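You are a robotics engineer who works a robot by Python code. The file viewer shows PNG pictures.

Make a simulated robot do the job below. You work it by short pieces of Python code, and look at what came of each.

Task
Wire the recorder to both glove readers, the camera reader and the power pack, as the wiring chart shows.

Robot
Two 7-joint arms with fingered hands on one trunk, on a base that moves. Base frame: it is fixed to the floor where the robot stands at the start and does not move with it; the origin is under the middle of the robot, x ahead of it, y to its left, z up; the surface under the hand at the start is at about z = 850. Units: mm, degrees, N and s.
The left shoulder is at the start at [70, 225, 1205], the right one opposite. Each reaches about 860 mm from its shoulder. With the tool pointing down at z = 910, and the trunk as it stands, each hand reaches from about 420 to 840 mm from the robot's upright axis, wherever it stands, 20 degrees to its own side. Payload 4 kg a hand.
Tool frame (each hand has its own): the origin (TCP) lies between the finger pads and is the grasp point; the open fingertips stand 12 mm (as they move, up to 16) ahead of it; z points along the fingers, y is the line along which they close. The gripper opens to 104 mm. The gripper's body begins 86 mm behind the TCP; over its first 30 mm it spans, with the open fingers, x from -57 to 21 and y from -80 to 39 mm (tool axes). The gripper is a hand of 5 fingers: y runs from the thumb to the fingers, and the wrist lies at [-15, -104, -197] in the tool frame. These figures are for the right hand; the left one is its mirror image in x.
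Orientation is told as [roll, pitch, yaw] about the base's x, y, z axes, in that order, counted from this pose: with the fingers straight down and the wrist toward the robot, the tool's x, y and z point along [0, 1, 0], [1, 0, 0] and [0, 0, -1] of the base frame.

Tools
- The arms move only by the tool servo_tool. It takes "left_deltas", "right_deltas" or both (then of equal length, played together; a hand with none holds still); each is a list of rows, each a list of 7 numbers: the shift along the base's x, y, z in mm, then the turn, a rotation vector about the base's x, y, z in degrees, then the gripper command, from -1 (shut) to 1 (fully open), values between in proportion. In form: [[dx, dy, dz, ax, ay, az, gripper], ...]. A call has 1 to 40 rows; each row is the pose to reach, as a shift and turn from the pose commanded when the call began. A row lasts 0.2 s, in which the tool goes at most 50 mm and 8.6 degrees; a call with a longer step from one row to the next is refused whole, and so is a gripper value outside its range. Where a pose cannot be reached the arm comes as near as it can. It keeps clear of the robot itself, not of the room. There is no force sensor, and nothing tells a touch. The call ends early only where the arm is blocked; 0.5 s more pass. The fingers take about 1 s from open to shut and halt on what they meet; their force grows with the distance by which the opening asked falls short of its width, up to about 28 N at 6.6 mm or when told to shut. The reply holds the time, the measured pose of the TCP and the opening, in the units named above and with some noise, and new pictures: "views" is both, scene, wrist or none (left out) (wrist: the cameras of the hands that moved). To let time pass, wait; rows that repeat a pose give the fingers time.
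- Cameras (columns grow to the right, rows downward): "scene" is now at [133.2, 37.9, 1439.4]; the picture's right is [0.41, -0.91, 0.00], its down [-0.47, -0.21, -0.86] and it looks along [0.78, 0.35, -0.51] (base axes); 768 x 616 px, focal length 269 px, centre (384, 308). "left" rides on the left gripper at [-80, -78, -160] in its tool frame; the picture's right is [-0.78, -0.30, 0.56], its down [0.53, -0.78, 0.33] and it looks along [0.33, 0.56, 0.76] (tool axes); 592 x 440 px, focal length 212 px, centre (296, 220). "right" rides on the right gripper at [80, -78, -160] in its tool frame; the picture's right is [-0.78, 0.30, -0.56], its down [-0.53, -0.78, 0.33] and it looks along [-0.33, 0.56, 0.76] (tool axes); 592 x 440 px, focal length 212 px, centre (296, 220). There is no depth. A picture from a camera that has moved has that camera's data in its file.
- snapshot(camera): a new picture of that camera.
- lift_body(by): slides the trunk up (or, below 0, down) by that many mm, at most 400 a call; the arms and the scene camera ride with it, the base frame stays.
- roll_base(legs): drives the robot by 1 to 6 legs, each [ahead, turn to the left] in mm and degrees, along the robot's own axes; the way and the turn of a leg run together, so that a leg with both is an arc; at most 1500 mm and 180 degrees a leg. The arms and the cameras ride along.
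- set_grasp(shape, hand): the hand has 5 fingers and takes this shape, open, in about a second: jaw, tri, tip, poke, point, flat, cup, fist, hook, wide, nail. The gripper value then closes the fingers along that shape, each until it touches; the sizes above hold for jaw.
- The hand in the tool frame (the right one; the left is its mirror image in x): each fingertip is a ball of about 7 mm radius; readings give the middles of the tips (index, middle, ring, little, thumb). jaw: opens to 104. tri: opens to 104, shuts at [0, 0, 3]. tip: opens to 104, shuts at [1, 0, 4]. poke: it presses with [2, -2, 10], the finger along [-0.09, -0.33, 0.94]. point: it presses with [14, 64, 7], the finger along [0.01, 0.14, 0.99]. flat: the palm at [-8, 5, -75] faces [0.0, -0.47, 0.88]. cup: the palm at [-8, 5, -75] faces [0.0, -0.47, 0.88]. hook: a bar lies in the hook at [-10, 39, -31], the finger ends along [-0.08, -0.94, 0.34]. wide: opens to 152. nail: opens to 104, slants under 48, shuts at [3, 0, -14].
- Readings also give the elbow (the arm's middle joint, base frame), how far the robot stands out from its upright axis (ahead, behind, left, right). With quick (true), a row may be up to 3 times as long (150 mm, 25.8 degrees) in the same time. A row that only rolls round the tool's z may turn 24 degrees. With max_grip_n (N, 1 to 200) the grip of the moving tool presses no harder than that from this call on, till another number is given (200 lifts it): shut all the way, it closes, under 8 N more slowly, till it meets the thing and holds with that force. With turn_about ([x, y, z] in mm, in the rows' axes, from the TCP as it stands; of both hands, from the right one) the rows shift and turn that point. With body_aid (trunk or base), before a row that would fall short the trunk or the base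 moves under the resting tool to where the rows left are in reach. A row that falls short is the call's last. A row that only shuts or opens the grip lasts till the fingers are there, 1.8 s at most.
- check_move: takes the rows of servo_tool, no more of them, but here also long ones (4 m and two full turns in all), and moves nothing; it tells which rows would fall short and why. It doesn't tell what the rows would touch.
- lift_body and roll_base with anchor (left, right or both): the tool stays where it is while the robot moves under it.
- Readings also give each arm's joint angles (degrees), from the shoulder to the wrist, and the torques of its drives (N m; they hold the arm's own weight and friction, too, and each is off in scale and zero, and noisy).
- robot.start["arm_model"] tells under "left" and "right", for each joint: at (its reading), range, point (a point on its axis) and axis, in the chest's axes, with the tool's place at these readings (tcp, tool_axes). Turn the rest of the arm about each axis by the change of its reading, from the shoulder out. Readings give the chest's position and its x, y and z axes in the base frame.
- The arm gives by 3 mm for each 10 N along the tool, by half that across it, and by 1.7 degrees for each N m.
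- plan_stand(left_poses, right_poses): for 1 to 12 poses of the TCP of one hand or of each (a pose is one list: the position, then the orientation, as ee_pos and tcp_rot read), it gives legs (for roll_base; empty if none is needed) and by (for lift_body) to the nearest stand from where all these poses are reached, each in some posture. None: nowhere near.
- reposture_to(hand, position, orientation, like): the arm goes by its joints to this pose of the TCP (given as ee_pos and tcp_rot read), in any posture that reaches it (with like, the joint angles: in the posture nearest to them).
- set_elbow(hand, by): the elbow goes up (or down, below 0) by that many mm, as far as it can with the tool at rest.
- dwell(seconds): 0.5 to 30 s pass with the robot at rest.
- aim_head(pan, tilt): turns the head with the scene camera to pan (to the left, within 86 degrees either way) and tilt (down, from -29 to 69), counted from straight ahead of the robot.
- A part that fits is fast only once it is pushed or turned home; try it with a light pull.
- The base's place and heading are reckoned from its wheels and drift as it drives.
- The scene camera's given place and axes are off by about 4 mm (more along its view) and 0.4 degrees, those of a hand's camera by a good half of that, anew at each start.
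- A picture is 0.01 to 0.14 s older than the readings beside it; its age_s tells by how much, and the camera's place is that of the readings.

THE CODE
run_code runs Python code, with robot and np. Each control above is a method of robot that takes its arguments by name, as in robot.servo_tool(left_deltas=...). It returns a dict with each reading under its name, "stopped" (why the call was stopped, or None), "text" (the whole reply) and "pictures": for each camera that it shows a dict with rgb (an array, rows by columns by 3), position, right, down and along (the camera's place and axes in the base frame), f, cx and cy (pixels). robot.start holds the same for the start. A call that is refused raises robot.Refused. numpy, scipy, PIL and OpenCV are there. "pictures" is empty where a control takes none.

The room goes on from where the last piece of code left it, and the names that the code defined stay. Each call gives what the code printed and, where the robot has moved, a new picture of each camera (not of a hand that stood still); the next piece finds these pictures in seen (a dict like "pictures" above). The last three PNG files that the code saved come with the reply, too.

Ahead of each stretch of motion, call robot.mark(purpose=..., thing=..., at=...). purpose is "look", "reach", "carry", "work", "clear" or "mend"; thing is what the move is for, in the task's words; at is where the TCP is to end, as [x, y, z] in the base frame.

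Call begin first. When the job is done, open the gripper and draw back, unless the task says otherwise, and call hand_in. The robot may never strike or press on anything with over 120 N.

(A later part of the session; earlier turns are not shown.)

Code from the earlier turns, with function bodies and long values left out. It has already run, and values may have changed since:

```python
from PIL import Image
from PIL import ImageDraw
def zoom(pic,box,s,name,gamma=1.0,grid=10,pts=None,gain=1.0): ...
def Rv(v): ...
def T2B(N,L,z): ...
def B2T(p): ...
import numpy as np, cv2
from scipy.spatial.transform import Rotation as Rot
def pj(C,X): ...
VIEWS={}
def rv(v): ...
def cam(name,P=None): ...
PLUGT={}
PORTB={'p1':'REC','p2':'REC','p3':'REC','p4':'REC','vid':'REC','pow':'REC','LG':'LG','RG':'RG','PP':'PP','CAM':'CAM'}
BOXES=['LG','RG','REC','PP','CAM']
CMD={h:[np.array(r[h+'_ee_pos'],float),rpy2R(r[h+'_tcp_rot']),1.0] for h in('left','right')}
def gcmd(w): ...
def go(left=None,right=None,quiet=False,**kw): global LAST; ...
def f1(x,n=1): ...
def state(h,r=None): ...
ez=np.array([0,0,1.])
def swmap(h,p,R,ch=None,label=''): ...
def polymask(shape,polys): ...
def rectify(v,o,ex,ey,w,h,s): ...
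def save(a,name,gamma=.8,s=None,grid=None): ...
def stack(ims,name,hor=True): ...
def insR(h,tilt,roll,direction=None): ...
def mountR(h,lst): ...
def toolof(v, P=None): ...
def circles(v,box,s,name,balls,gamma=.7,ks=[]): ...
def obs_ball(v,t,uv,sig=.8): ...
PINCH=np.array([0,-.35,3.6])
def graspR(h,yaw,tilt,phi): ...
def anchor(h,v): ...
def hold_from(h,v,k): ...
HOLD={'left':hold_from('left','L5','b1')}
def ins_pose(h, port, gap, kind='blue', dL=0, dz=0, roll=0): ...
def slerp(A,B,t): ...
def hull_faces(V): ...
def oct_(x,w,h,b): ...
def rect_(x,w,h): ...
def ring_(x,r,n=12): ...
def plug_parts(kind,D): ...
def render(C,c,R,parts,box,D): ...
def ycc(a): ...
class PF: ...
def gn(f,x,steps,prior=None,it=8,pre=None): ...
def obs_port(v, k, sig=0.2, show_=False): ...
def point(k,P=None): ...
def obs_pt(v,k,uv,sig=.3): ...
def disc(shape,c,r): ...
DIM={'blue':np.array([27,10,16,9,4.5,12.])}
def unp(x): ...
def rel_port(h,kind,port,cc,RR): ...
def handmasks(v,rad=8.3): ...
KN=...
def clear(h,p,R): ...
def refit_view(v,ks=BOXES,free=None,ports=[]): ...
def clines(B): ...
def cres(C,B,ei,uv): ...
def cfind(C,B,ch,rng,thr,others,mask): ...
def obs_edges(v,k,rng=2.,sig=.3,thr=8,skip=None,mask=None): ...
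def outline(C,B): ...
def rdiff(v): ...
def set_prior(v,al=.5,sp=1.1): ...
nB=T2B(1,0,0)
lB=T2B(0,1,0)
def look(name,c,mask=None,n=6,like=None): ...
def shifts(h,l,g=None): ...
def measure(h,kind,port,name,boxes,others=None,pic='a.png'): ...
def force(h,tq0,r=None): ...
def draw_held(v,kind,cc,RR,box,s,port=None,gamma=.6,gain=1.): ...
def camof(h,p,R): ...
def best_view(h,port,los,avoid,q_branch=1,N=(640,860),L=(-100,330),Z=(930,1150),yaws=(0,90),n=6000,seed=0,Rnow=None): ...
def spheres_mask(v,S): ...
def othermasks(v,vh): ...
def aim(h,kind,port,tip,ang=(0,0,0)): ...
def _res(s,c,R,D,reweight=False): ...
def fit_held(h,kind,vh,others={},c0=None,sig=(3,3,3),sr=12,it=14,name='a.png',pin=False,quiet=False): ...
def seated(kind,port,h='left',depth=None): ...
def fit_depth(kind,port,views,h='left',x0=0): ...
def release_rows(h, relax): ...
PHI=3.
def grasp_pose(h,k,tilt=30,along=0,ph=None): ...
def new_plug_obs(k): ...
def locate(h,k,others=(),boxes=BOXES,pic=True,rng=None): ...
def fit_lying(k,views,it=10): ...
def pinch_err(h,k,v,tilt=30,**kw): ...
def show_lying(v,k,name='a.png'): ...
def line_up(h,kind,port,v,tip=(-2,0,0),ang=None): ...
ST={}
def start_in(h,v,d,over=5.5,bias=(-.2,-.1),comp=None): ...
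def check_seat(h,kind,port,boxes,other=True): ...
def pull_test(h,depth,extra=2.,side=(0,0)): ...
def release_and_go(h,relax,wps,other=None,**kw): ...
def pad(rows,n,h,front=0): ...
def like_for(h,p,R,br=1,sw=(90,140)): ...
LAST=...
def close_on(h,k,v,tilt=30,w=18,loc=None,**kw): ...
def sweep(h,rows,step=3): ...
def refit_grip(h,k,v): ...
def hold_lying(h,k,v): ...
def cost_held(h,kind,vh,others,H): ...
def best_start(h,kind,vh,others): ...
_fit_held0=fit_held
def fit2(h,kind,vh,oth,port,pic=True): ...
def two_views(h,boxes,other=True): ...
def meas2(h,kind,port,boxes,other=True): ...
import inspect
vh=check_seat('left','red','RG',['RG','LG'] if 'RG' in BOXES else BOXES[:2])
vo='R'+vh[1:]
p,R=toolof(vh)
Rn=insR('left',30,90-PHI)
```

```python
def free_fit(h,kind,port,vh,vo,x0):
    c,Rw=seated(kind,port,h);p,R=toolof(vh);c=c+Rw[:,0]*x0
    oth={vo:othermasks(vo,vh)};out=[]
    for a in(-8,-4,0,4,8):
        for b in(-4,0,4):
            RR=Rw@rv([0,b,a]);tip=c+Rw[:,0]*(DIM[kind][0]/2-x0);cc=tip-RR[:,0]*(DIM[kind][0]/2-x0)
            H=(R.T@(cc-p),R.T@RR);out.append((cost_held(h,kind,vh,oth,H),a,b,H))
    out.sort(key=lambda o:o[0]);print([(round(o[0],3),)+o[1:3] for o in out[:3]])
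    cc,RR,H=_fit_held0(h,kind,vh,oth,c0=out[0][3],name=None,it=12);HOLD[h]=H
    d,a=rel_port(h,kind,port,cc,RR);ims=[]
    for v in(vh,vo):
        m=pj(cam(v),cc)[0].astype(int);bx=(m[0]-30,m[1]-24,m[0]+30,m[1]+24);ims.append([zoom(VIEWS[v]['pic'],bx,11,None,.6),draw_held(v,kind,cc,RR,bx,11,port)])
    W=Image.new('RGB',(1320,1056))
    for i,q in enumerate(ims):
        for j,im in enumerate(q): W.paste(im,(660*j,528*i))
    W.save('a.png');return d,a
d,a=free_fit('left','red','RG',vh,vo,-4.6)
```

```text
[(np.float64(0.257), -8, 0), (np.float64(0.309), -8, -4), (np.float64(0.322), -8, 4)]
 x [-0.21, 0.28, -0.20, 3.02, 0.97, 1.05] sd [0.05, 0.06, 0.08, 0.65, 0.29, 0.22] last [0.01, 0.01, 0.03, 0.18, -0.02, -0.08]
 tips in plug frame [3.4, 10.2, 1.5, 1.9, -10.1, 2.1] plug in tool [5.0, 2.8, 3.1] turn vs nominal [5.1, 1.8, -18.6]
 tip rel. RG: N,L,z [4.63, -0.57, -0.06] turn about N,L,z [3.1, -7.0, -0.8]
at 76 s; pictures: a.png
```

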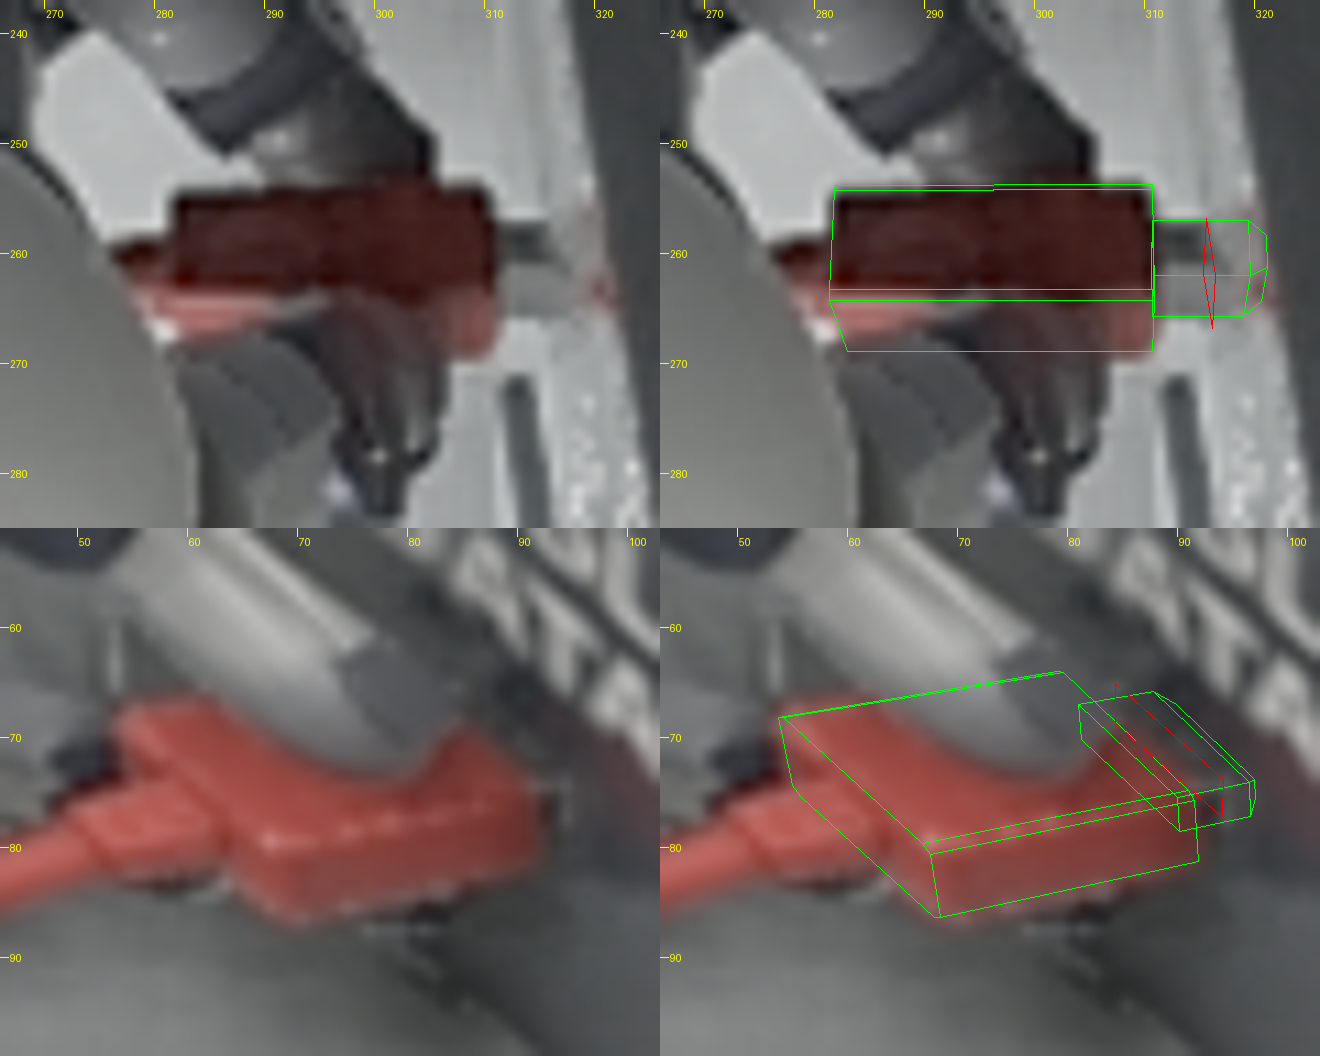

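```python
h='left'
p,R=toolof(vh);cpl=p+R@HOLD[h][0];Rpl=R@HOLD[h][1]
print('plug centre',f1(B2T(cpl),2))
Rt=Rv(lB*3)@Rv(nB*0)@insR('left',30,90-PHI)
pin=cpl+Rpl[:,0]*2.0+lB*0.8+ez*0.6
pt=pin-Rt@PINCH
print('target',f1(B2T(pt),2),'now',f1(B2T(p),2));clear(h,pt,Rt)
d0=B2T(p-CMD[h][0])+np.array([-1.,.3,-.6])
g=gcmd(19)
rot=Rot.from_matrix(Rt@CMD[h][1].T).as_rotvec(degrees=True);dt=pt-CMD[h][0]
rows=[np.r_[T2B(*(d0*.5)),0,0,0,-1],np.r_[T2B(*d0),0,0,0,-1],np.r_[T2B(*d0),0,0,0,-1],np.r_[T2B(*d0),0,0,0,g]]
for s in(.3,.7,1): rows.append(np.r_[T2B(*d0)*(1-s)+dt*s,rot*s,g])
print(np.round(rows,1))
robot.mark(purpose='mend',thing='red plug, tilted in the right glove reader: grip anew',at=pt.tolist())
go(left=rows)
def still2(h,boxes,other=True):
    vh,vo=two_views(h,boxes,other);return vh,vo
vh,vo=two_views('left',['RG','LG'])
d,a=free_fit('left','red','RG',vh,vo,-4.6)
```

```text
plug centre [909.68, 254.00, 889.10]
target [909.86, 257.90, 889.85] now [912.86, 259.31, 891.11]
 knuckles over table [2.8, 3.1, 8.6, 17.6, 6.0, 9.3, 9.6, 20.1, 22.6] camera [903.7, 432.1, 977.5]
[[ -4.2   0.5  -2.2   0.    0.    0.   -1. ]
 [ -8.3   1.1  -4.5   0.    0.    0.   -1. ]
 [ -8.3   1.1  -4.5   0.    0.    0.   -1. ]
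 [ -8.3   1.1  -4.5   0.    0.    0.   -0.6]
 [ -8.8   0.4  -4.7   2.   -2.   -0.6  -0.6]
 [ -9.5  -0.4  -5.    4.6  -4.7  -1.5  -0.6]
 [-10.   -1.   -5.2   6.6  -6.7  -2.1  -0.6]]
left t 78.2 pos [839.7, 432.2, 890.8] T [908.6, 257.6, 890.8] rot [22.7, 85.6, 153.7] dev(T) [-1.3, -0.3, 1.0] [-0.3, 0.5, -0.3] gap 18.4
   q [76.1, 60.7, -105.8, 77.2, -31.7, 38.2, -83.3] tq [16.26, 2.64, 6.92, -0.41, 0.24, -0.01, 0.04] tips [-0.2, 17.1, 4.2] [-0.1, -17.3, 3.2] chest z 1206.0
n 96 median 0.2 >3: 0 step 0.032
v_L39 0.07 -0.06 -0.06 0.81 1.10 -0.47 +- 0.06 0.06 0.06 0.20 0.23 0.19
n 54 median 0.26 >3: 0 step 0.0
v_R39 -0.00 0.04 0.00 0.53 -0.56 -0.80 +- 0.07 0.07 0.07 0.51 0.53 0.52
 true-cmd [0.42, 0.08, 0.35]
[(np.float64(0.33), -4, 0), (np.float64(0.384), -4, 4), (np.float64(0.413), -4, -4)]
 x [-0.58, -0.22, -0.16, 1.99, 1.38, 1.29] sd [0.04, 0.03, 0.05, 0.32, 0.26, 0.16] last [0.00, 0.00, -0.00, 0.07, -0.02, 0.00]
 tips in plug frame [1.5, 18.1, 0.6, 4.6, -16.2, 1.1] plug in tool [3.0, -0.7, 2.8] turn vs nominal [-0.6, 1.0, -6.2]
 tip rel. RG: N,L,z [4.22, -0.69, -0.01] turn about N,L,z [2.0, -2.7, -1.3]
at 78 s; pictures: scene, left, a.png
```

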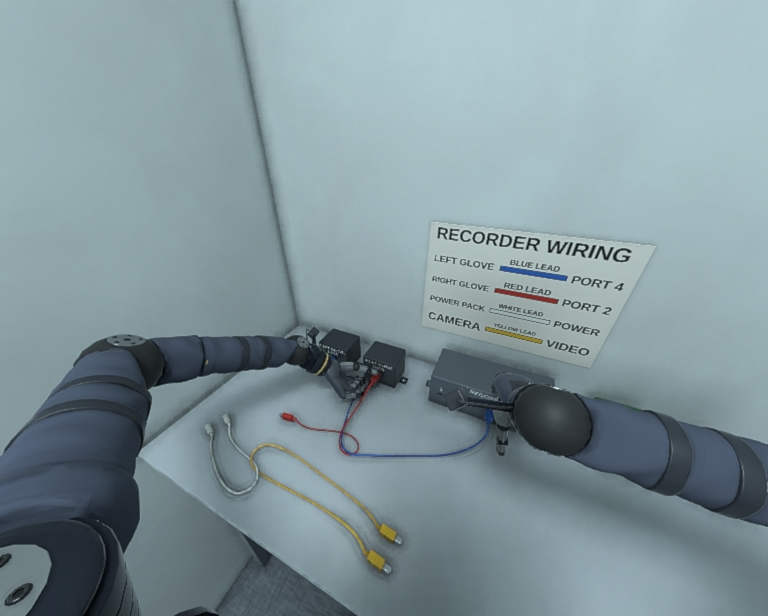

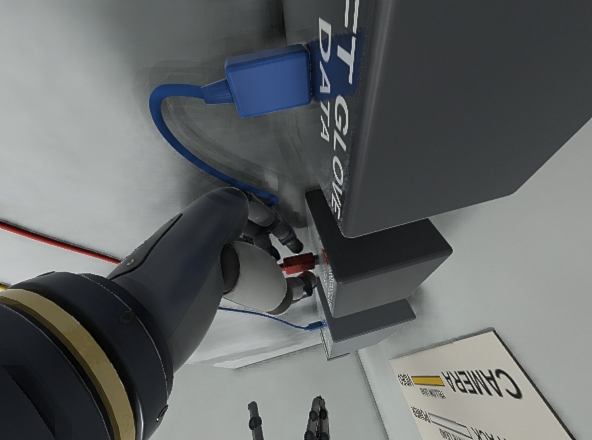

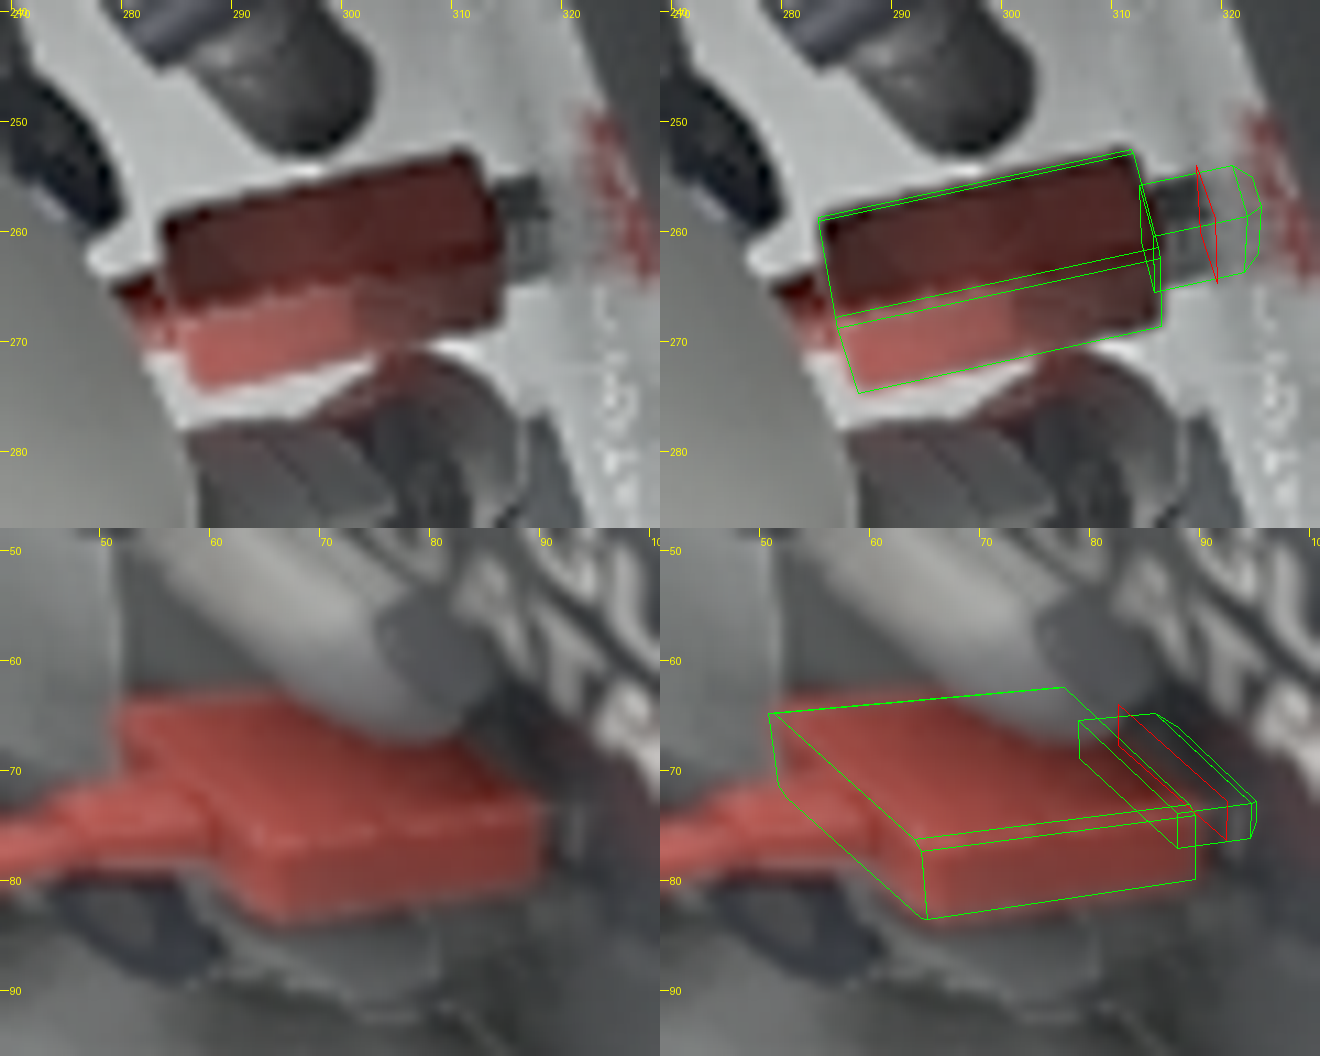

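```python
h='left';anchor(h,vh)
ST.update(tq0=np.array(LAST[h+'_joint torques']),p0=CMD[h][0]+T2B(0,0,1.4),cl=-.2,cz=.15)
robot.mark(purpose='work',thing='press the red plug home in the right glove reader',at=(CMD[h][0]+5*nB).tolist())
rows=shifts(h,[(0,0,1.4)],gcmd(16))+shifts(h,[(0,0,1.4)]+[(o,-.2*max(o-2,0),1.4+.15*max(o-2,0)) for o in(1.5,3.5,5.5,7.5,9.5)],-1)
go(left=rows,max_grip_n=15)
print('force',f1(force(h,ST['tq0'])[0]))
vh,vo=two_views('left',['RG','LG'])
d,a=free_fit('left','red','RG',vh,vo,-3.5)
```

```text
anchor shift [0.42, 0.08, 0.35] [-0.32, 0.46, -0.14]
left t 80.6 pos [844.6, 434.3, 891.4] T [913.8, 258.7, 891.4] rot [22.0, 85.4, 152.8] dev(T) [-6.0, 2.2, -1.3] [0.2, 0.2, -0.4] gap 4.9
   q [76.0, 59.6, -105.5, 75.6, -31.8, 39.0, -83.3] tq [23.67, 0.83, 11.19, -1.05, 0.81, -1.29, 0.22] tips [-2.9, 10.0, 4.6] [2.6, -8.0, 1.9] chest z 1206.5
force [7.0, -1.3, 4.6]
n 91 median 0.21 >3: 0 step 0.0
v_L40 -0.00 0.03 -0.01 -0.93 -0.04 0.04 +- 0.06 0.07 0.06 0.19 0.23 0.19
n 54 median 0.15 >3: 0 step 0.0
v_R40 -0.00 0.01 -0.02 -0.28 -0.61 0.07 +- 0.07 0.07 0.07 0.52 0.54 0.53
 true-cmd [-5.49, 2.25, -3.25]
[(np.float64(0.42), -8, 0), (np.float64(0.449), -8, 4), (np.float64(0.469), -4, -4)]
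 x [-1.45, 2.29, 1.00, 4.07, 5.67, -7.07] sd [0.06, 0.07, 0.08, 0.86, 0.32, 0.27] last [-0.06, -0.06, -0.06, -0.62, 0.36, -0.34]
 tips in plug frame [6.1, 10.1, 1.5, 6.1, -8.9, 1.4] plug in tool [5.6, 2.5, 1.1] turn vs nominal [1.8, 4.4, -18.7]
 tip rel. RG: N,L,z [4.07, -1.33, 0.99] turn about N,L,z [4.5, -15.1, -5.4]
at 81 s; pictures: scene, left, a.png
```

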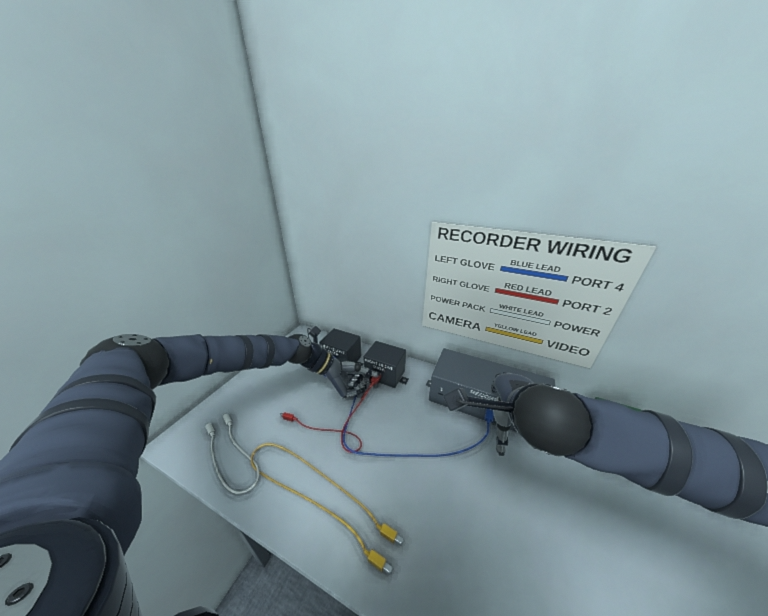

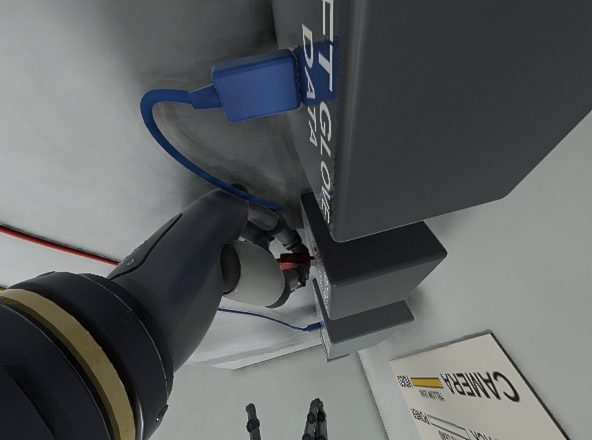

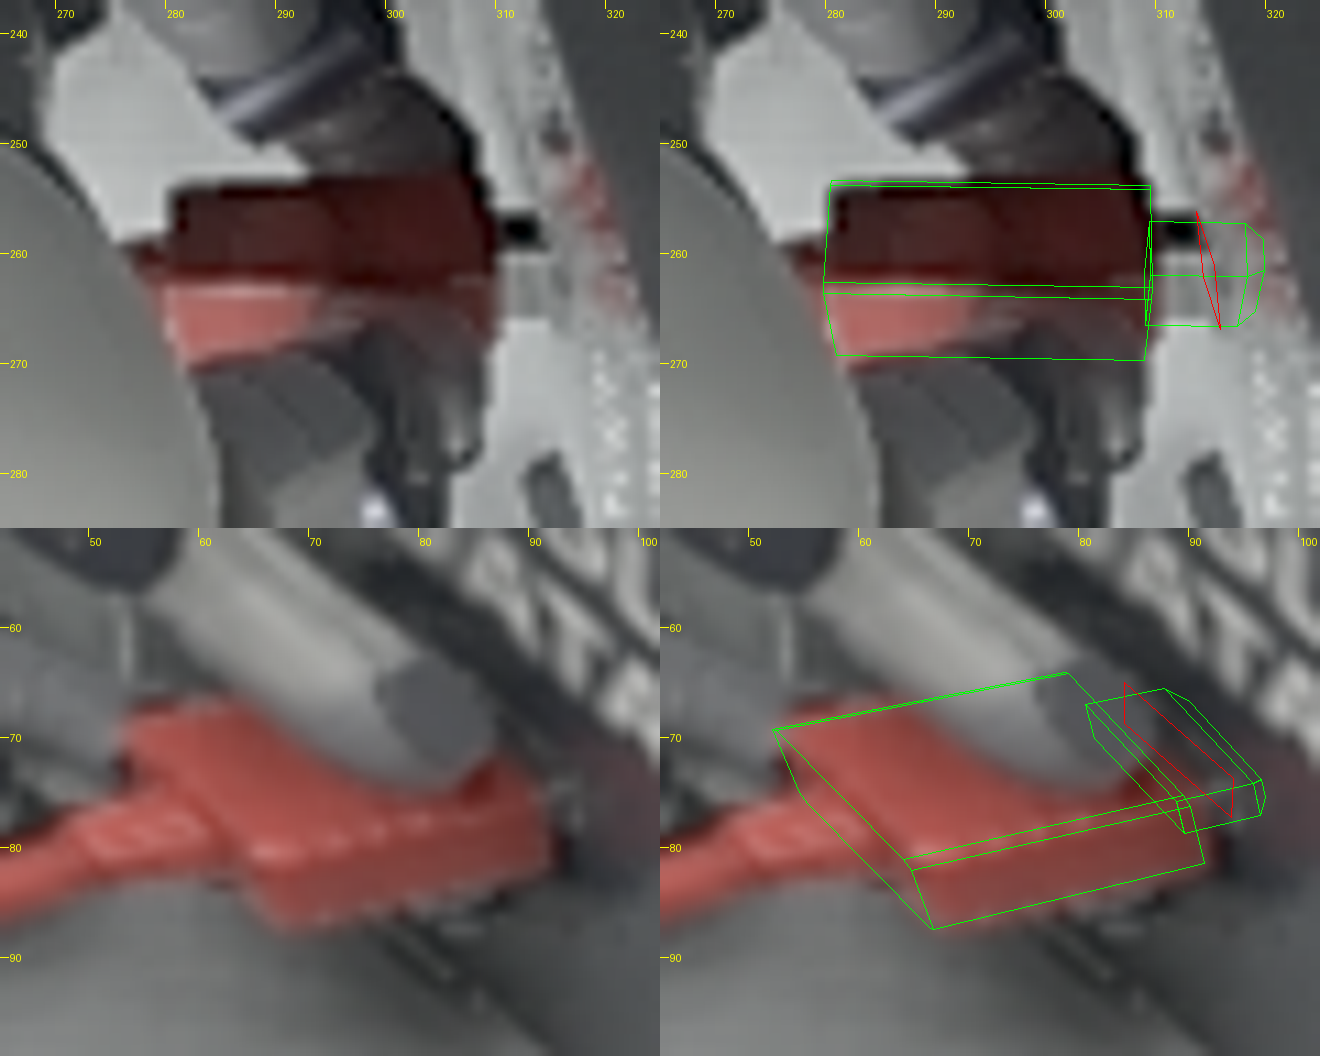

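```python
for v,V in VIEWS.items():
    if V['cam']=='left' and 'tips' in V:
        p,R=toolof(v);t=V['tips'][[0,4]]
        print(v,'T',f1(B2T(p)),'tips',f1(t[0]),f1(t[1]),'world pinch axis',f1(B2T(R@(t[1]-t[0]))),'hand',f1(B2T(Rot.from_matrix(R@insR('left',30,90-PHI).T).as_rotvec(degrees=True))))
# best views of the open ports
best=[]
for v,V in VIEWS.items():
    try:
        C=cam(v)
        for k in('RG','LG','p2','p4','p3'):
            uv,z=pj(C,np.array([point(k),point(k)+ez,point(k)+lB]))
            H_,W_=V['pic']['rgb'].shape[:2]
            if z[0]>30 and 10<uv[0,0]<W_-10 and 10<uv[0,1]<H_-10:
                a,b=uv[1]-uv[0],uv[2]-uv[0];best.append((abs(a[0]*b[1]-a[1]*b[0]),v,k,uv[0]))
    except Exception as e: pass
best.sort(key=lambda x:-x[0])
for b in best[:30]: print(round(b[0],2),b[1],b[2],f1(b[3],0))
```

```text
L6 T [853.3, 411.2, 898.9] tips [-3.6, 9.8, 3.2] [-1.7, -9.9, 2.5] world pinch axis [-2.0, -2.7, 19.5] hand [4.0, -0.1, 0.4]
L7 T [899.1, 405.1, 892.6] tips [-1.6, 9.7, 3.5] [-1.7, -9.9, 2.5] world pinch axis [1.9, -0.3, 19.5] hand [0.6, 6.8, -1.5]
L8 T [901.4, 408.0, 891.0] tips [-1.1, 10.0, 3.3] [-3.0, -10.7, 2.9] world pinch axis [1.8, -0.5, 20.7] hand [1.7, 0.9, -3.7]
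L9 T [906.4, 409.5, 890.7] tips [-2.3, 9.6, 2.4] [-0.3, -9.7, 2.2] world pinch axis [-1.6, -2.3, 19.2] hand [1.7, 1.0, -3.7]
L10 T [906.8, 409.2, 890.7] tips [-1.2, 10.1, 3.4] [-0.5, -8.7, 0.9] world pinch axis [-1.5, 0.4, 18.9] hand [1.7, 1.0, -3.7]
L11 T [901.4, 407.7, 892.8] tips [-2.4, 10.3, 2.9] [-3.6, -10.1, 2.1] world pinch axis [2.6, 0.8, 20.3] hand [-1.0, 5.6, 7.1]
L12 T [901.6, 407.7, 892.5] tips [-2.4, 10.3, 2.9] [-1.7, -10.9, 1.7] world pinch axis [-1.8, -0.5, 21.2] hand [0.2, -1.8, 2.1]
L13 T [901.6, 407.7, 892.5] tips [-2.4, 10.3, 2.9] [-1.7, -10.9, 1.7] world pinch axis [-1.8, -0.5, 21.2] hand [0.2, -1.8, 2.1]
L14 T [906.0, 408.4, 891.2] tips [-2.4, 10.3, 2.9] [-2.2, -10.3, 2.1] world pinch axis [-1.2, -0.6, 20.6] hand [0.2, -1.7, 2.2]
L15 T [908.9, 408.4, 890.7] tips [-1.0, 9.8, 2.6] [-0.5, -8.8, 1.8] world pinch axis [-1.3, -0.7, 18.6] hand [0.3, -1.6, 2.1]
L16 T [914.2, 408.4, 891.9] tips [-1.0, 9.8, 2.6] [0.2, -7.5, 0.9] world pinch axis [-2.3, -0.3, 17.3] hand [0.7, -1.4, 2.1]
L17 T [661.6, -7.0, 904.0] tips [1.1, 17.9, 3.8] [-0.3, -18.8, 2.6] world pinch axis [-36.6, 3.2, -0.4] hand [66.4, -74.0, -73.4]
L18 T [912.4, 408.3, 891.4] tips [-1.0, 9.8, 2.6] [-0.7, -10.4, 1.4] world pinch axis [-1.5, -0.4, 20.2] hand [0.6, -1.9, 2.2]
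L21 T [662.7, -4.4, 862.9] tips [1.1, 17.9, 3.8] [-1.1, -17.8, 1.8] world pinch axis [-35.7, 2.8, 0.9] hand [66.5, -73.6, -73.8]
L22 T [663.6, -5.6, 860.7] tips [-0.8, 9.1, 1.9] [-2.1, -9.8, 0.4] world pinch axis [-18.9, 1.7, 1.0] hand [66.1, -73.9, -74.0]
L23 T [894.6, -38.6, 892.3] tips [-1.4, 9.6, 2.9] [-0.6, -11.0, 2.1] world pinch axis [-1.5, -0.9, 20.6] hand [0.1, -1.2, 1.7]
L24 T [899.0, -37.0, 891.5] tips [-3.3, 9.3, 2.6] [-0.6, -11.0, 2.1] world pinch axis [-0.9, -1.5, 20.4] hand [-1.5, 4.4, 2.7]
L25 T [904.3, -40.1, 892.0] tips [-1.2, 9.3, 2.6] [-2.3, -10.1, 1.4] world pinch axis [1.8, 1.1, 19.4] hand [-1.5, 4.3, 2.6]
L26 T [913.2, -38.0, 892.2] tips [-1.1, 9.8, 2.7] [0.1, -8.7, 0.7] world pinch axis [-0.5, 0.5, 18.6] hand [-1.3, 4.7, 2.1]
L27 T [910.9, -37.4, 892.0] tips [-1.1, 9.8, 2.7] [-1.0, -9.3, 2.3] world pinch axis [1.2, -0.2, 19.1] hand [-1.4, 4.3, 2.8]
L29 T [684.9, 407.7, 951.8] tips [-0.3, 17.0, 4.0] [-0.6, -17.5, 3.0] world pinch axis [34.5, 0.5, -0.7] hand [62.5, 73.7, 64.4]
L30 T [686.6, 404.4, 863.2] tips [-0.3, 17.0, 4.0] [-1.9, -19.1, 3.3] world pinch axis [36.1, 1.6, -0.6] hand [69.0, 70.0, 70.0]
L31 T [685.8, 405.9, 862.3] tips [-1.1, 9.6, 3.4] [-2.3, -9.9, 3.1] world pinch axis [19.5, 1.4, -0.2] hand [68.7, 70.4, 70.4]
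L32 T [685.8, 405.8, 862.3] tips [-1.1, 9.6, 3.4] [-2.3, -9.9, 3.1] world pinch axis [19.5, 1.4, -0.2] hand [68.7, 70.4, 70.4]
L33 T [895.1, 256.6, 894.2] tips [-1.1, 9.6, 3.4] [1.4, -11.1, 2.8] world pinch axis [-2.4, -1.9, 20.6] hand [0.1, 0.3, 0.2]
L34 T [902.2, 261.2, 891.3] tips [-1.1, 9.6, 3.4] [1.4, -11.1, 2.8] world pinch axis [1.5, 0.1, 20.8] hand [-5.2, 10.9, 2.0]
L35 T [902.1, 259.1, 890.8] tips [-1.1, 9.6, 3.4] [1.4, -11.1, 2.8] world pinch axis [1.5, 0.1, 20.8] hand [-5.2, 10.8, 2.0]
L36 T [908.2, 259.4, 890.0] tips [-1.1, 9.6, 3.4] [3.6, -9.3, 1.6] world pinch axis [-1.2, -0.1, 19.5] hand [-5.2, 11.2, 1.7]
L37 T [912.7, 259.6, 891.2] tips [-1.7, 11.2, 4.4] [5.6, -7.5, 1.4] world pinch axis [-3.9, -0.5, 19.9] hand [-5.0, 11.6, 1.5]
L38 T [912.9, 259.3, 891.1] tips [-1.7, 11.2, 4.4] [5.6, -7.5, 1.4] world pinch axis [-3.9, -0.5, 19.9] hand [-5.0, 11.6, 1.5]
L39 T [910.3, 258.0, 890.2] tips [-0.2, 17.1, 4.2] [-0.1, -17.3, 3.2] world pinch axis [1.5, -0.8, 34.4] hand [-0.3, 3.5, -0.1]
L40 T [914.3, 258.7, 889.5] tips [-2.9, 10.0, 4.6] [2.6, -8.0, 1.9] world pinch axis [-5.0, -1.3, 18.3] hand [-0.1, 3.5, -0.4]
3.82 L33 LG [344, 55]
3.61 L35 LG [359, 92]
3.32 L34 LG [358, 98]
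2.7 L36 LG [340, 96]
2.32 L39 LG [309, 74]
1.86 L38 LG [323, 96]
1.82 L37 LG [323, 97]
1.8 L40 LG [297, 79]
0.91 L23 p2 [340, 189]
0.78 L24 p2 [339, 199]
0.74 R27 p2 [18, 11]
0.73 R28 p2 [19, 11]
0.73 R23 p2 [19, 11]
0.73 R24 p2 [19, 11]
0.73 R25 p2 [20, 12]
0.72 L5 RG [41, 192]
0.72 R26 p2 [22, 13]
0.72 L25 p2 [331, 197]
0.71 L22 RG [38, 167]
0.7 L4 RG [44, 194]
0.68 L21 RG [44, 167]
0.65 R27 p3 [54, 42]
0.65 R28 p3 [55, 42]
0.64 R23 p3 [55, 42]
0.64 R24 p3 [55, 43]
0.64 R25 p3 [56, 43]
0.63 R26 p3 [57, 44]
0.59 R33 RG [87, 70]
0.59 R34 RG [87, 70]
0.59 R35 RG [87, 70]
at 81 s; pictures: none, as the robot has not moved
```

```python
def tile(items,name,w=16,s=10,cols=4,gamma=.5,gain=1.):
    ims=[]
    for v,X,*r in items:
        u=pj(cam(v),X)[0];u=np.array(u).reshape(-1)[:2].astype(int);ww=r[0] if r else w
        im=zoom(VIEWS[v]['pic'],(u[0]-ww,u[1]-ww,u[0]+ww,u[1]+ww),s*w/ww,None,gamma,grid=0,gain=gain);ImageDraw.Draw(im).text((4,4),v,fill=(255,255,0));ims.append(im)
    S=ims[0].width;rows=(len(ims)+cols-1)//cols;W=Image.new('RGB',(S*cols,S*rows))
    for i,im in enumerate(ims): W.paste(im,(S*(i%cols),S*(i//cols)))
    W.save(name)
tile([('L23',point('p2')),('L23',point('p3')),('R27',point('p3')),('R27',point('p2')),('L5',point('RG')),('L22',point('RG')),('L4',point('RG')),('R33',point('RG')),('L4',point('LG')),('L5',point('LG')),('L21',point('p3')),('L21',point('vid'))],'a.png',w=14,s=12,gamma=.5,gain=1.3)
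print(list(VIEWS))
```

```text
['S0', 'R0', 'L0', 'S1', 'R1', 'L1', 'L2', 'S2', 'R2', 'L3', 'L4', 'L5', 'L6', 'S6', 'L7', 'S7', 'L8', 'S8', 'L9', 'S9', 'R10', 'L10', 'L11', 'R11', 'L12', 'R12', 'L13', 'R13', 'L14', 'R14', 'L15', 'R15', 'L16', 'R16', 'L17', 'R17', 'L18', 'R18', 'R19', 'L21', 'L22', 'L23', 'R23', 'L24', 'R24', 'L25', 'R25', 'L26', 'R26', 'L27', 'R27', 'R28', 'L29', 'S29', 'L30', 'L31', 'L32', 'L33', 'R33', 'L34', 'R34', 'L35', 'R35', 'L36', 'R36', 'L37', 'R37', 'L38', 'R38', 'L39', 'R39', 'L40', 'R40']
at 81 s; pictures: a.png
```

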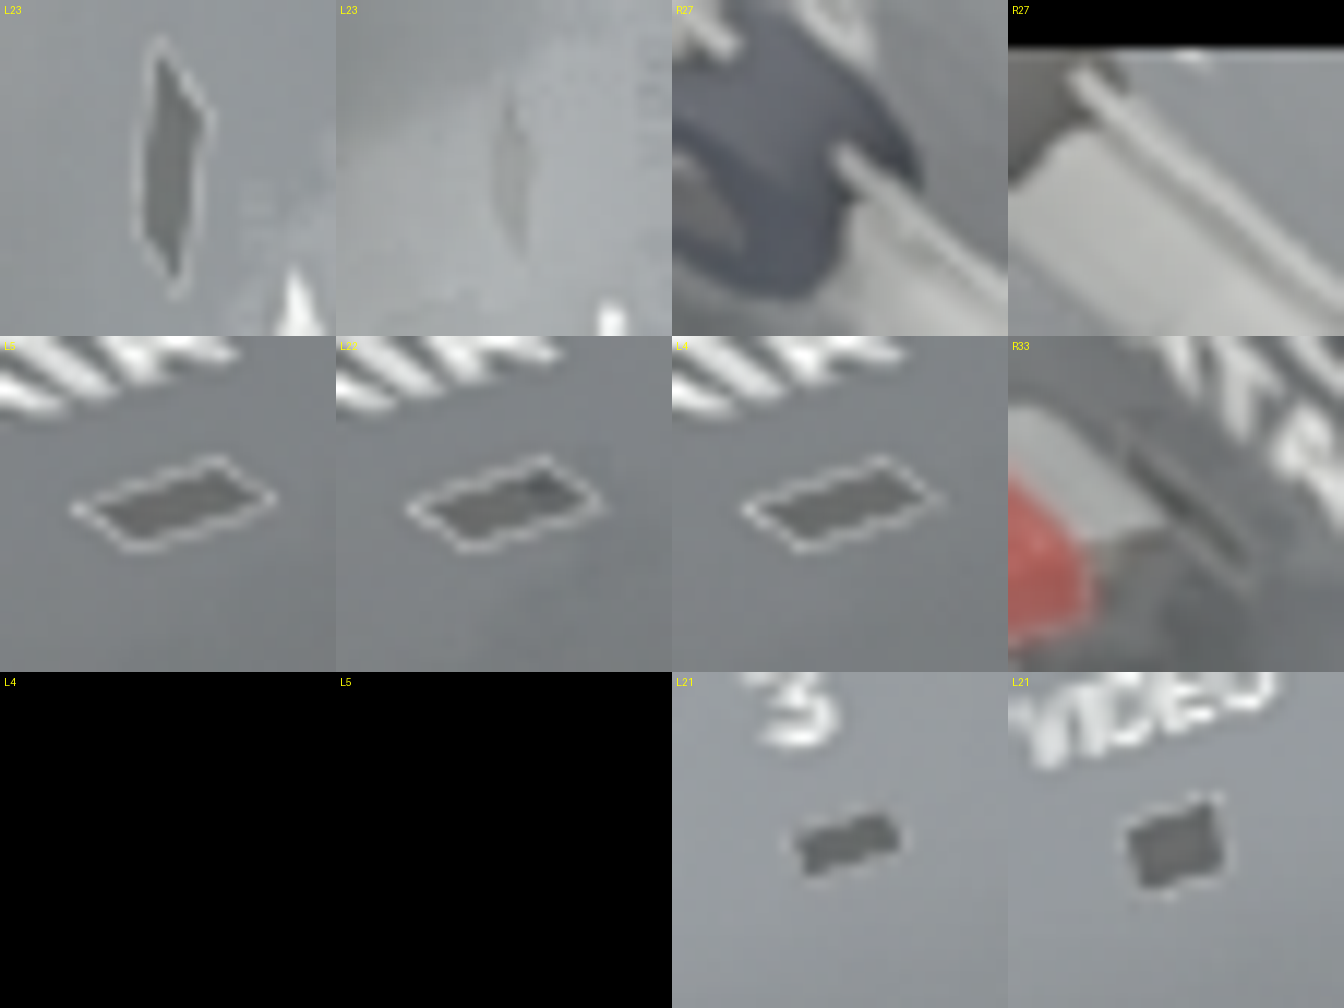

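```python
def tcp(v): 
    p,R=toolof(v);return p+R@np.array([-8,0,8.])
tile([(v,tcp(v)) for v in ['L4','L21','L30','L12','L23','L35','L14','L15','L16','L25','L26','L36']],'a.png',w=28,s=6,gamma=.6)
Hk=HOLD['left']
for kind,port,vh_,vo_,x0 in[('blue','LG','L14','R14',-6),('blue','LG','L15','R15',-4),('blue','p4','L25','R25',-6),('red','RG','L36','R36',-5)]:
    print(vh_,port);import shutil
    if vh_=='L14': shutil.copy('a.png','b.png')
    free_fit('left',kind,port,vh_,vo_,x0)
HOLD['left']=Hk
Image.open('b.png').save('a.png')
```

```text
L14 LG
[(np.float64(0.176), -4, 4), (np.float64(0.195), -4, 0), (np.float64(0.196), 0, 0)]
 x [-1.75, -0.50, -1.17, 1.11, -0.93, 2.42] sd [0.06, 0.05, 0.07, 0.62, 0.30, 0.21] last [-0.00, 0.00, -0.00, -0.06, 0.01, -0.00]
 tips in plug frame [3.0, 10.2, 3.2, 2.4, -10.4, 2.9] plug in tool [1.6, 0.0, 3.5] turn vs nominal [-2.1, 5.2, -0.1]
 tip rel. LG: N,L,z [1.59, -0.90, -0.34] turn about N,L,z [1.2, -1.6, -3.0]
L15 LG
[(np.float64(0.224), -8, 4), (np.float64(0.232), -8, 0), (np.float64(0.236), -4, 0)]
 x [-2.22, -0.44, -1.33, 2.20, -2.30, 2.89] sd [0.06, 0.06, 0.09, 0.79, 0.33, 0.23] last [-0.01, 0.01, -0.00, -0.03, 0.03, -0.00]
 tips in plug frame [2.4, 9.1, 2.7, 2.8, -9.5, 2.7] plug in tool [2.9, 0.8, 3.0] turn vs nominal [-1.3, 3.6, -3.8]
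 tip rel. LG: N,L,z [3.16, -0.62, -0.24] turn about N,L,z [2.1, -5.2, -1.5]
L25 p4
[(np.float64(0.178), 0, 0), (np.float64(0.181), 4, -4), (np.float64(0.181), 0, -4)]
 x [-1.40, -1.02, -1.14, 0.19, -4.52, 2.21] sd [0.05, 0.06, 0.09, 0.75, 0.33, 0.25] last [-0.01, -0.03, -0.02, -0.19, -0.09, 0.08]
 tips in plug frame [-0.4, 10.4, 0.8, 0.7, -9.0, 1.9] plug in tool [-0.9, -1.2, 3.1] turn vs nominal [-1.5, -2.0, -2.1]
 tip rel. p4: N,L,z [1.91, 0.64, 0.15] turn about N,L,z [0.2, 2.2, 4.5]
L36 RG
[(np.float64(0.314), -8, 0), (np.float64(0.321), -4, 0), (np.float64(0.325), -8, 4)]
 x [-2.14, -0.81, -0.27, 3.85, 0.33, 3.25] sd [0.05, 0.04, 0.06, 0.50, 0.27, 0.16] last [0.00, -0.00, -0.00, 0.01, -0.02, -0.01]
 tips in plug frame [1.0, 9.9, 2.1, 1.4, -9.6, 3.3] plug in tool [3.6, 0.6, 4.2] turn vs nominal [6.0, 1.2, -16.0]
 tip rel. RG: N,L,z [2.26, -0.35, -0.16] turn about N,L,z [3.9, -4.7, -0.1]
at 81 s; pictures: b.png, a.png
```

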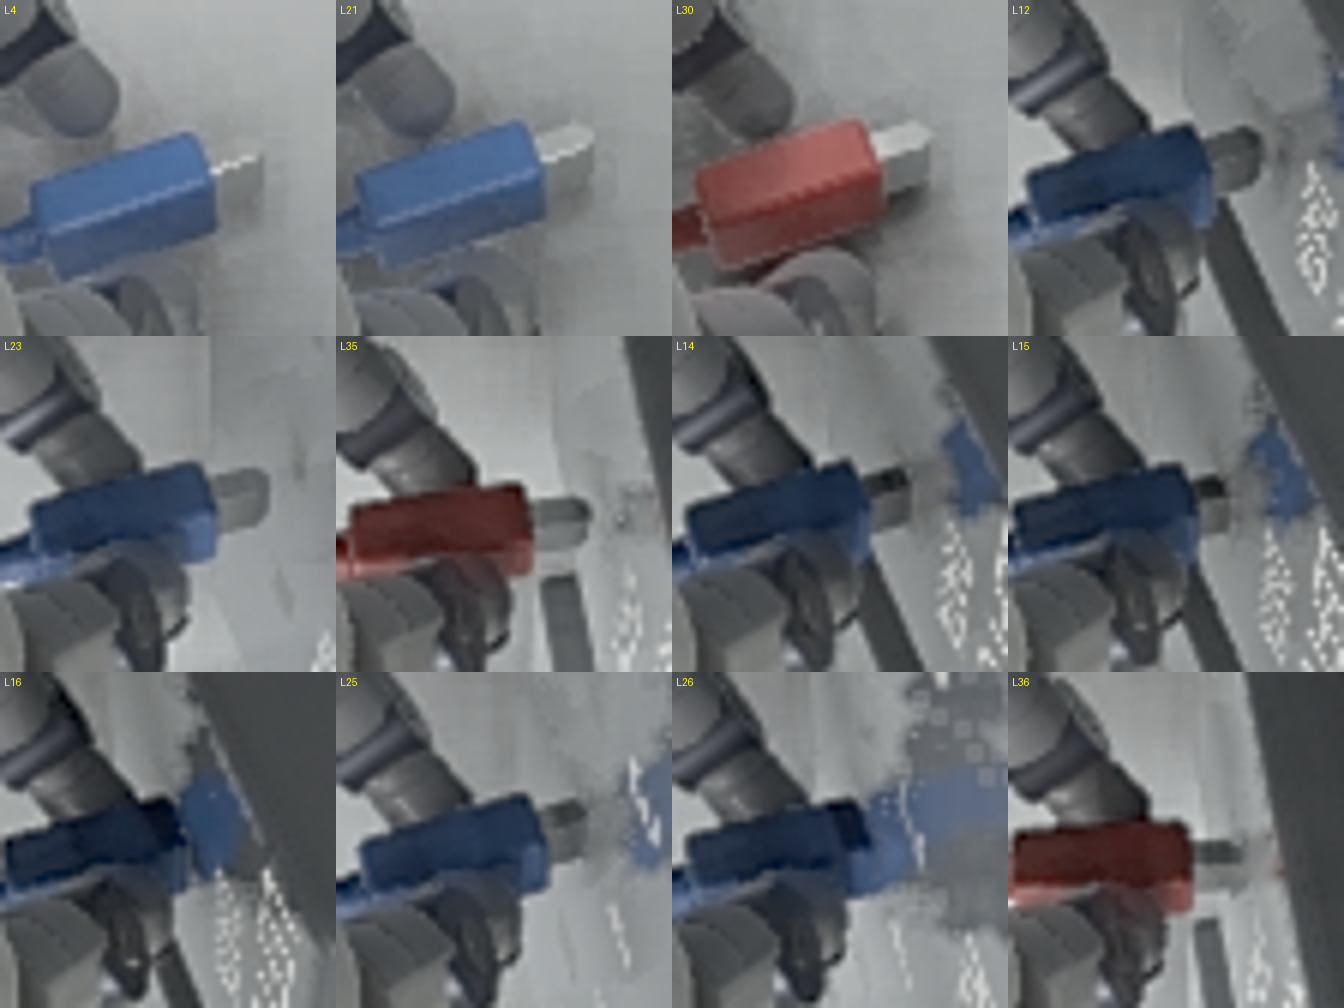

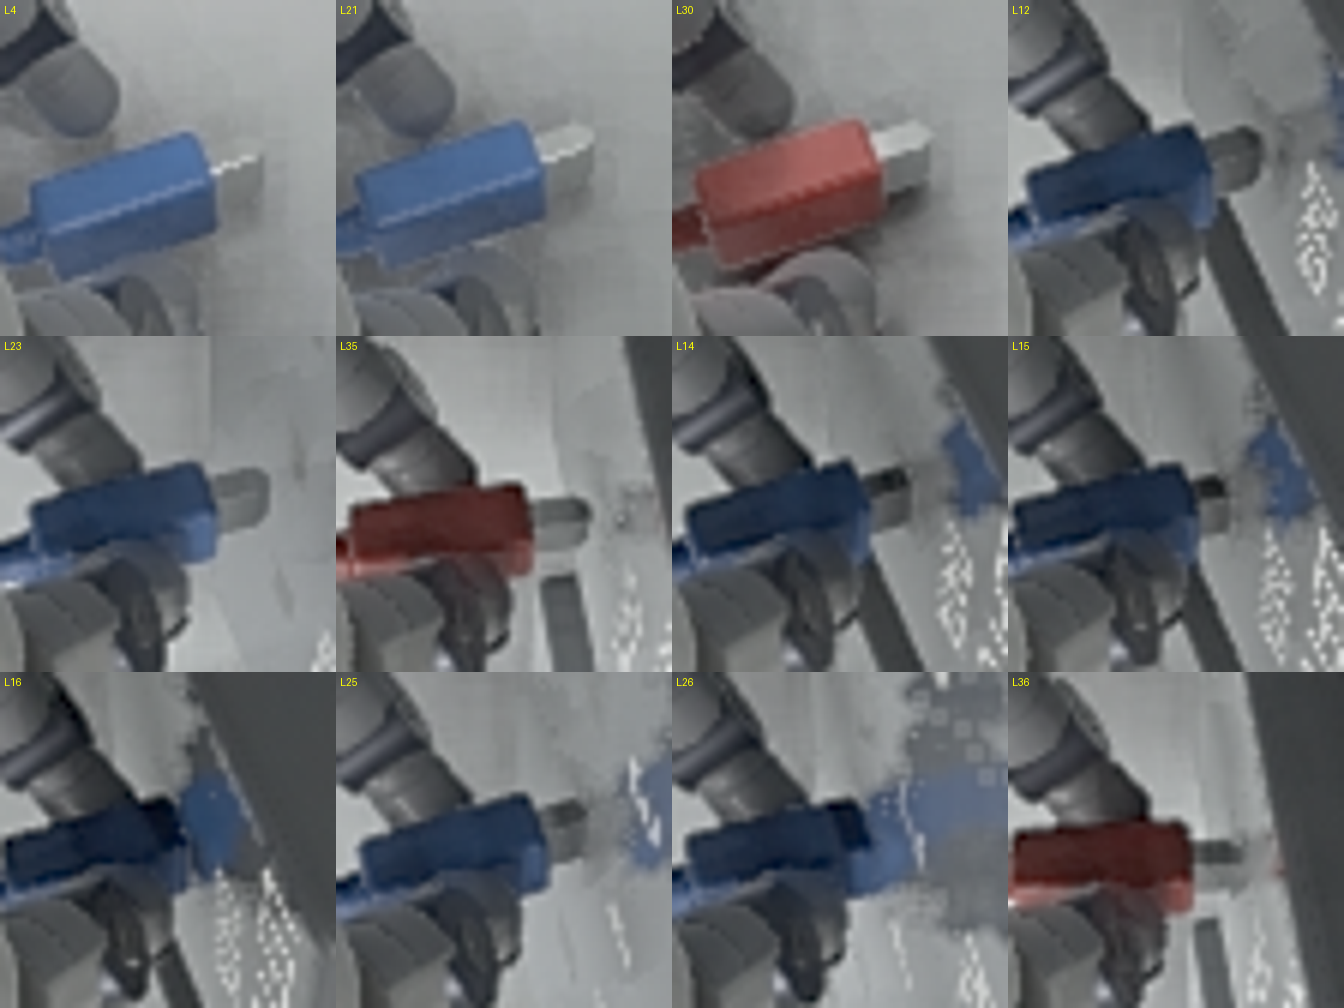

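```python
h='left'
robot.mark(purpose='work',thing='press the red plug home in the right glove reader',at=(toolof('L40')[0]+4*nB+3*ez).tolist())
go(left=shifts(h,[(0,-.4,1.2),(0,-.8,2.4),(.5,-1.2,3.6),(1,-1.3,3.8)]))
print('force',f1(force(h,ST['tq0'])[0]))
def seat2(h,kind,port,boxes,other=True):
    vh,vo=two_views(h,boxes,other);p,R=toolof(vh);print(' TCP',f1(B2T(p),2),'pushed',f1(B2T(CMD[h][0]-ST['p0'])))
    c0,Rw=seated(kind,port,h);oth={vo:othermasks(vo,vh)};out=[];D=DIM[kind]
    for x0 in np.arange(-D[3]+1.5,.6,1.):
        for a in(-10,-5,0,5):
            RR=Rw@rv([0,0,a*(1 if h=='left' else -1)]);piv=c0+Rw[:,0]*(D[0]/2+1);cc=piv-RR[:,0]*(D[0]/2+1-x0)
            H=(R.T@(cc-p),R.T@RR);out.append((cost_held(h,kind,vh,oth,H),x0,a,H))
    out.sort(key=lambda o:o[0]);print([(round(o[0],3),round(o[1],1),o[2]) for o in out[:3]])
    cc,RR,H=_fit_held0(h,kind,vh,oth,c0=out[0][3],name=None,it=10,sig=(1,1,1),sr=4);HOLD[h]=H
    d,a=rel_port(h,kind,port,cc,RR);ims=[]
    for v in(vh,vo):
        m=pj(cam(v),cc)[0].astype(int);bx=(m[0]-30,m[1]-24,m[0]+30,m[1]+24);ims.append([zoom(VIEWS[v]['pic'],bx,11,None,.6),draw_held(v,kind,cc,RR,bx,11,port)])
    W=Image.new('RGB',(1320,1056))
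    for i,q in enumerate(ims):
        for j,im in enumerate(q): W.paste(im,(660*j,528*i))
    W.save('a.png');return vh,vo,d,a
vh,vo,d,a=seat2('left','red','RG',['RG','LG'])
```

```text
left t 81.6 pos [844.4, 433.1, 892.3] T [913.4, 257.6, 892.3] rot [22.8, 85.1, 153.8] dev(T) [-7.4, 2.4, -4.2] [0.3, 0.4, -0.2] gap 4.5
   q [76.5, 59.7, -105.7, 76.0, -32.3, 39.0, -82.5] tq [25.68, 0.75, 12.11, -0.27, 0.98, -1.31, 0.17] tips [-3.3, 11.3, 4.7] [3.2, -7.9, 0.6] chest z 1206.5
force [6.9, -2.0, 6.9]
n 91 median 0.24 >3: 0 step 0.004
v_L41 -0.00 -0.03 -0.02 -1.31 0.34 -0.32 +- 0.06 0.07 0.06 0.19 0.23 0.20
n 56 median 0.19 >3: 0 step 0.0
v_R41 0.01 0.02 -0.02 -0.38 -0.71 0.04 +- 0.07 0.07 0.07 0.52 0.53 0.53
 true-cmd [-6.07, 3.13, -5.37]
 TCP [914.71, 258.30, 891.15] pushed [10.5, -2.8, 4.9]
[(np.float64(0.319), np.float64(-5.9), -10), (np.float64(0.325), np.float64(-4.9), -10), (np.float64(0.336), np.float64(-6.9), -10)]
 x [0.70, 0.73, 0.58, 7.31, 6.31, -4.70] sd [0.06, 0.09, 0.09, 0.84, 0.30, 0.26] last [-0.00, -0.04, -0.03, -0.22, -0.10, -0.00]
 tips in plug frame [7.0, 10.7, 1.2, 5.8, -9.8, 2.9] plug in tool [6.2, 3.5, 0.8] turn vs nominal [5.2, 4.6, -18.6]
 tip rel. RG: N,L,z [3.77, -2.02, 1.47] turn about N,L,z [7.9, -14.7, -5.7]
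at 82 s; pictures: scene, a.png
```

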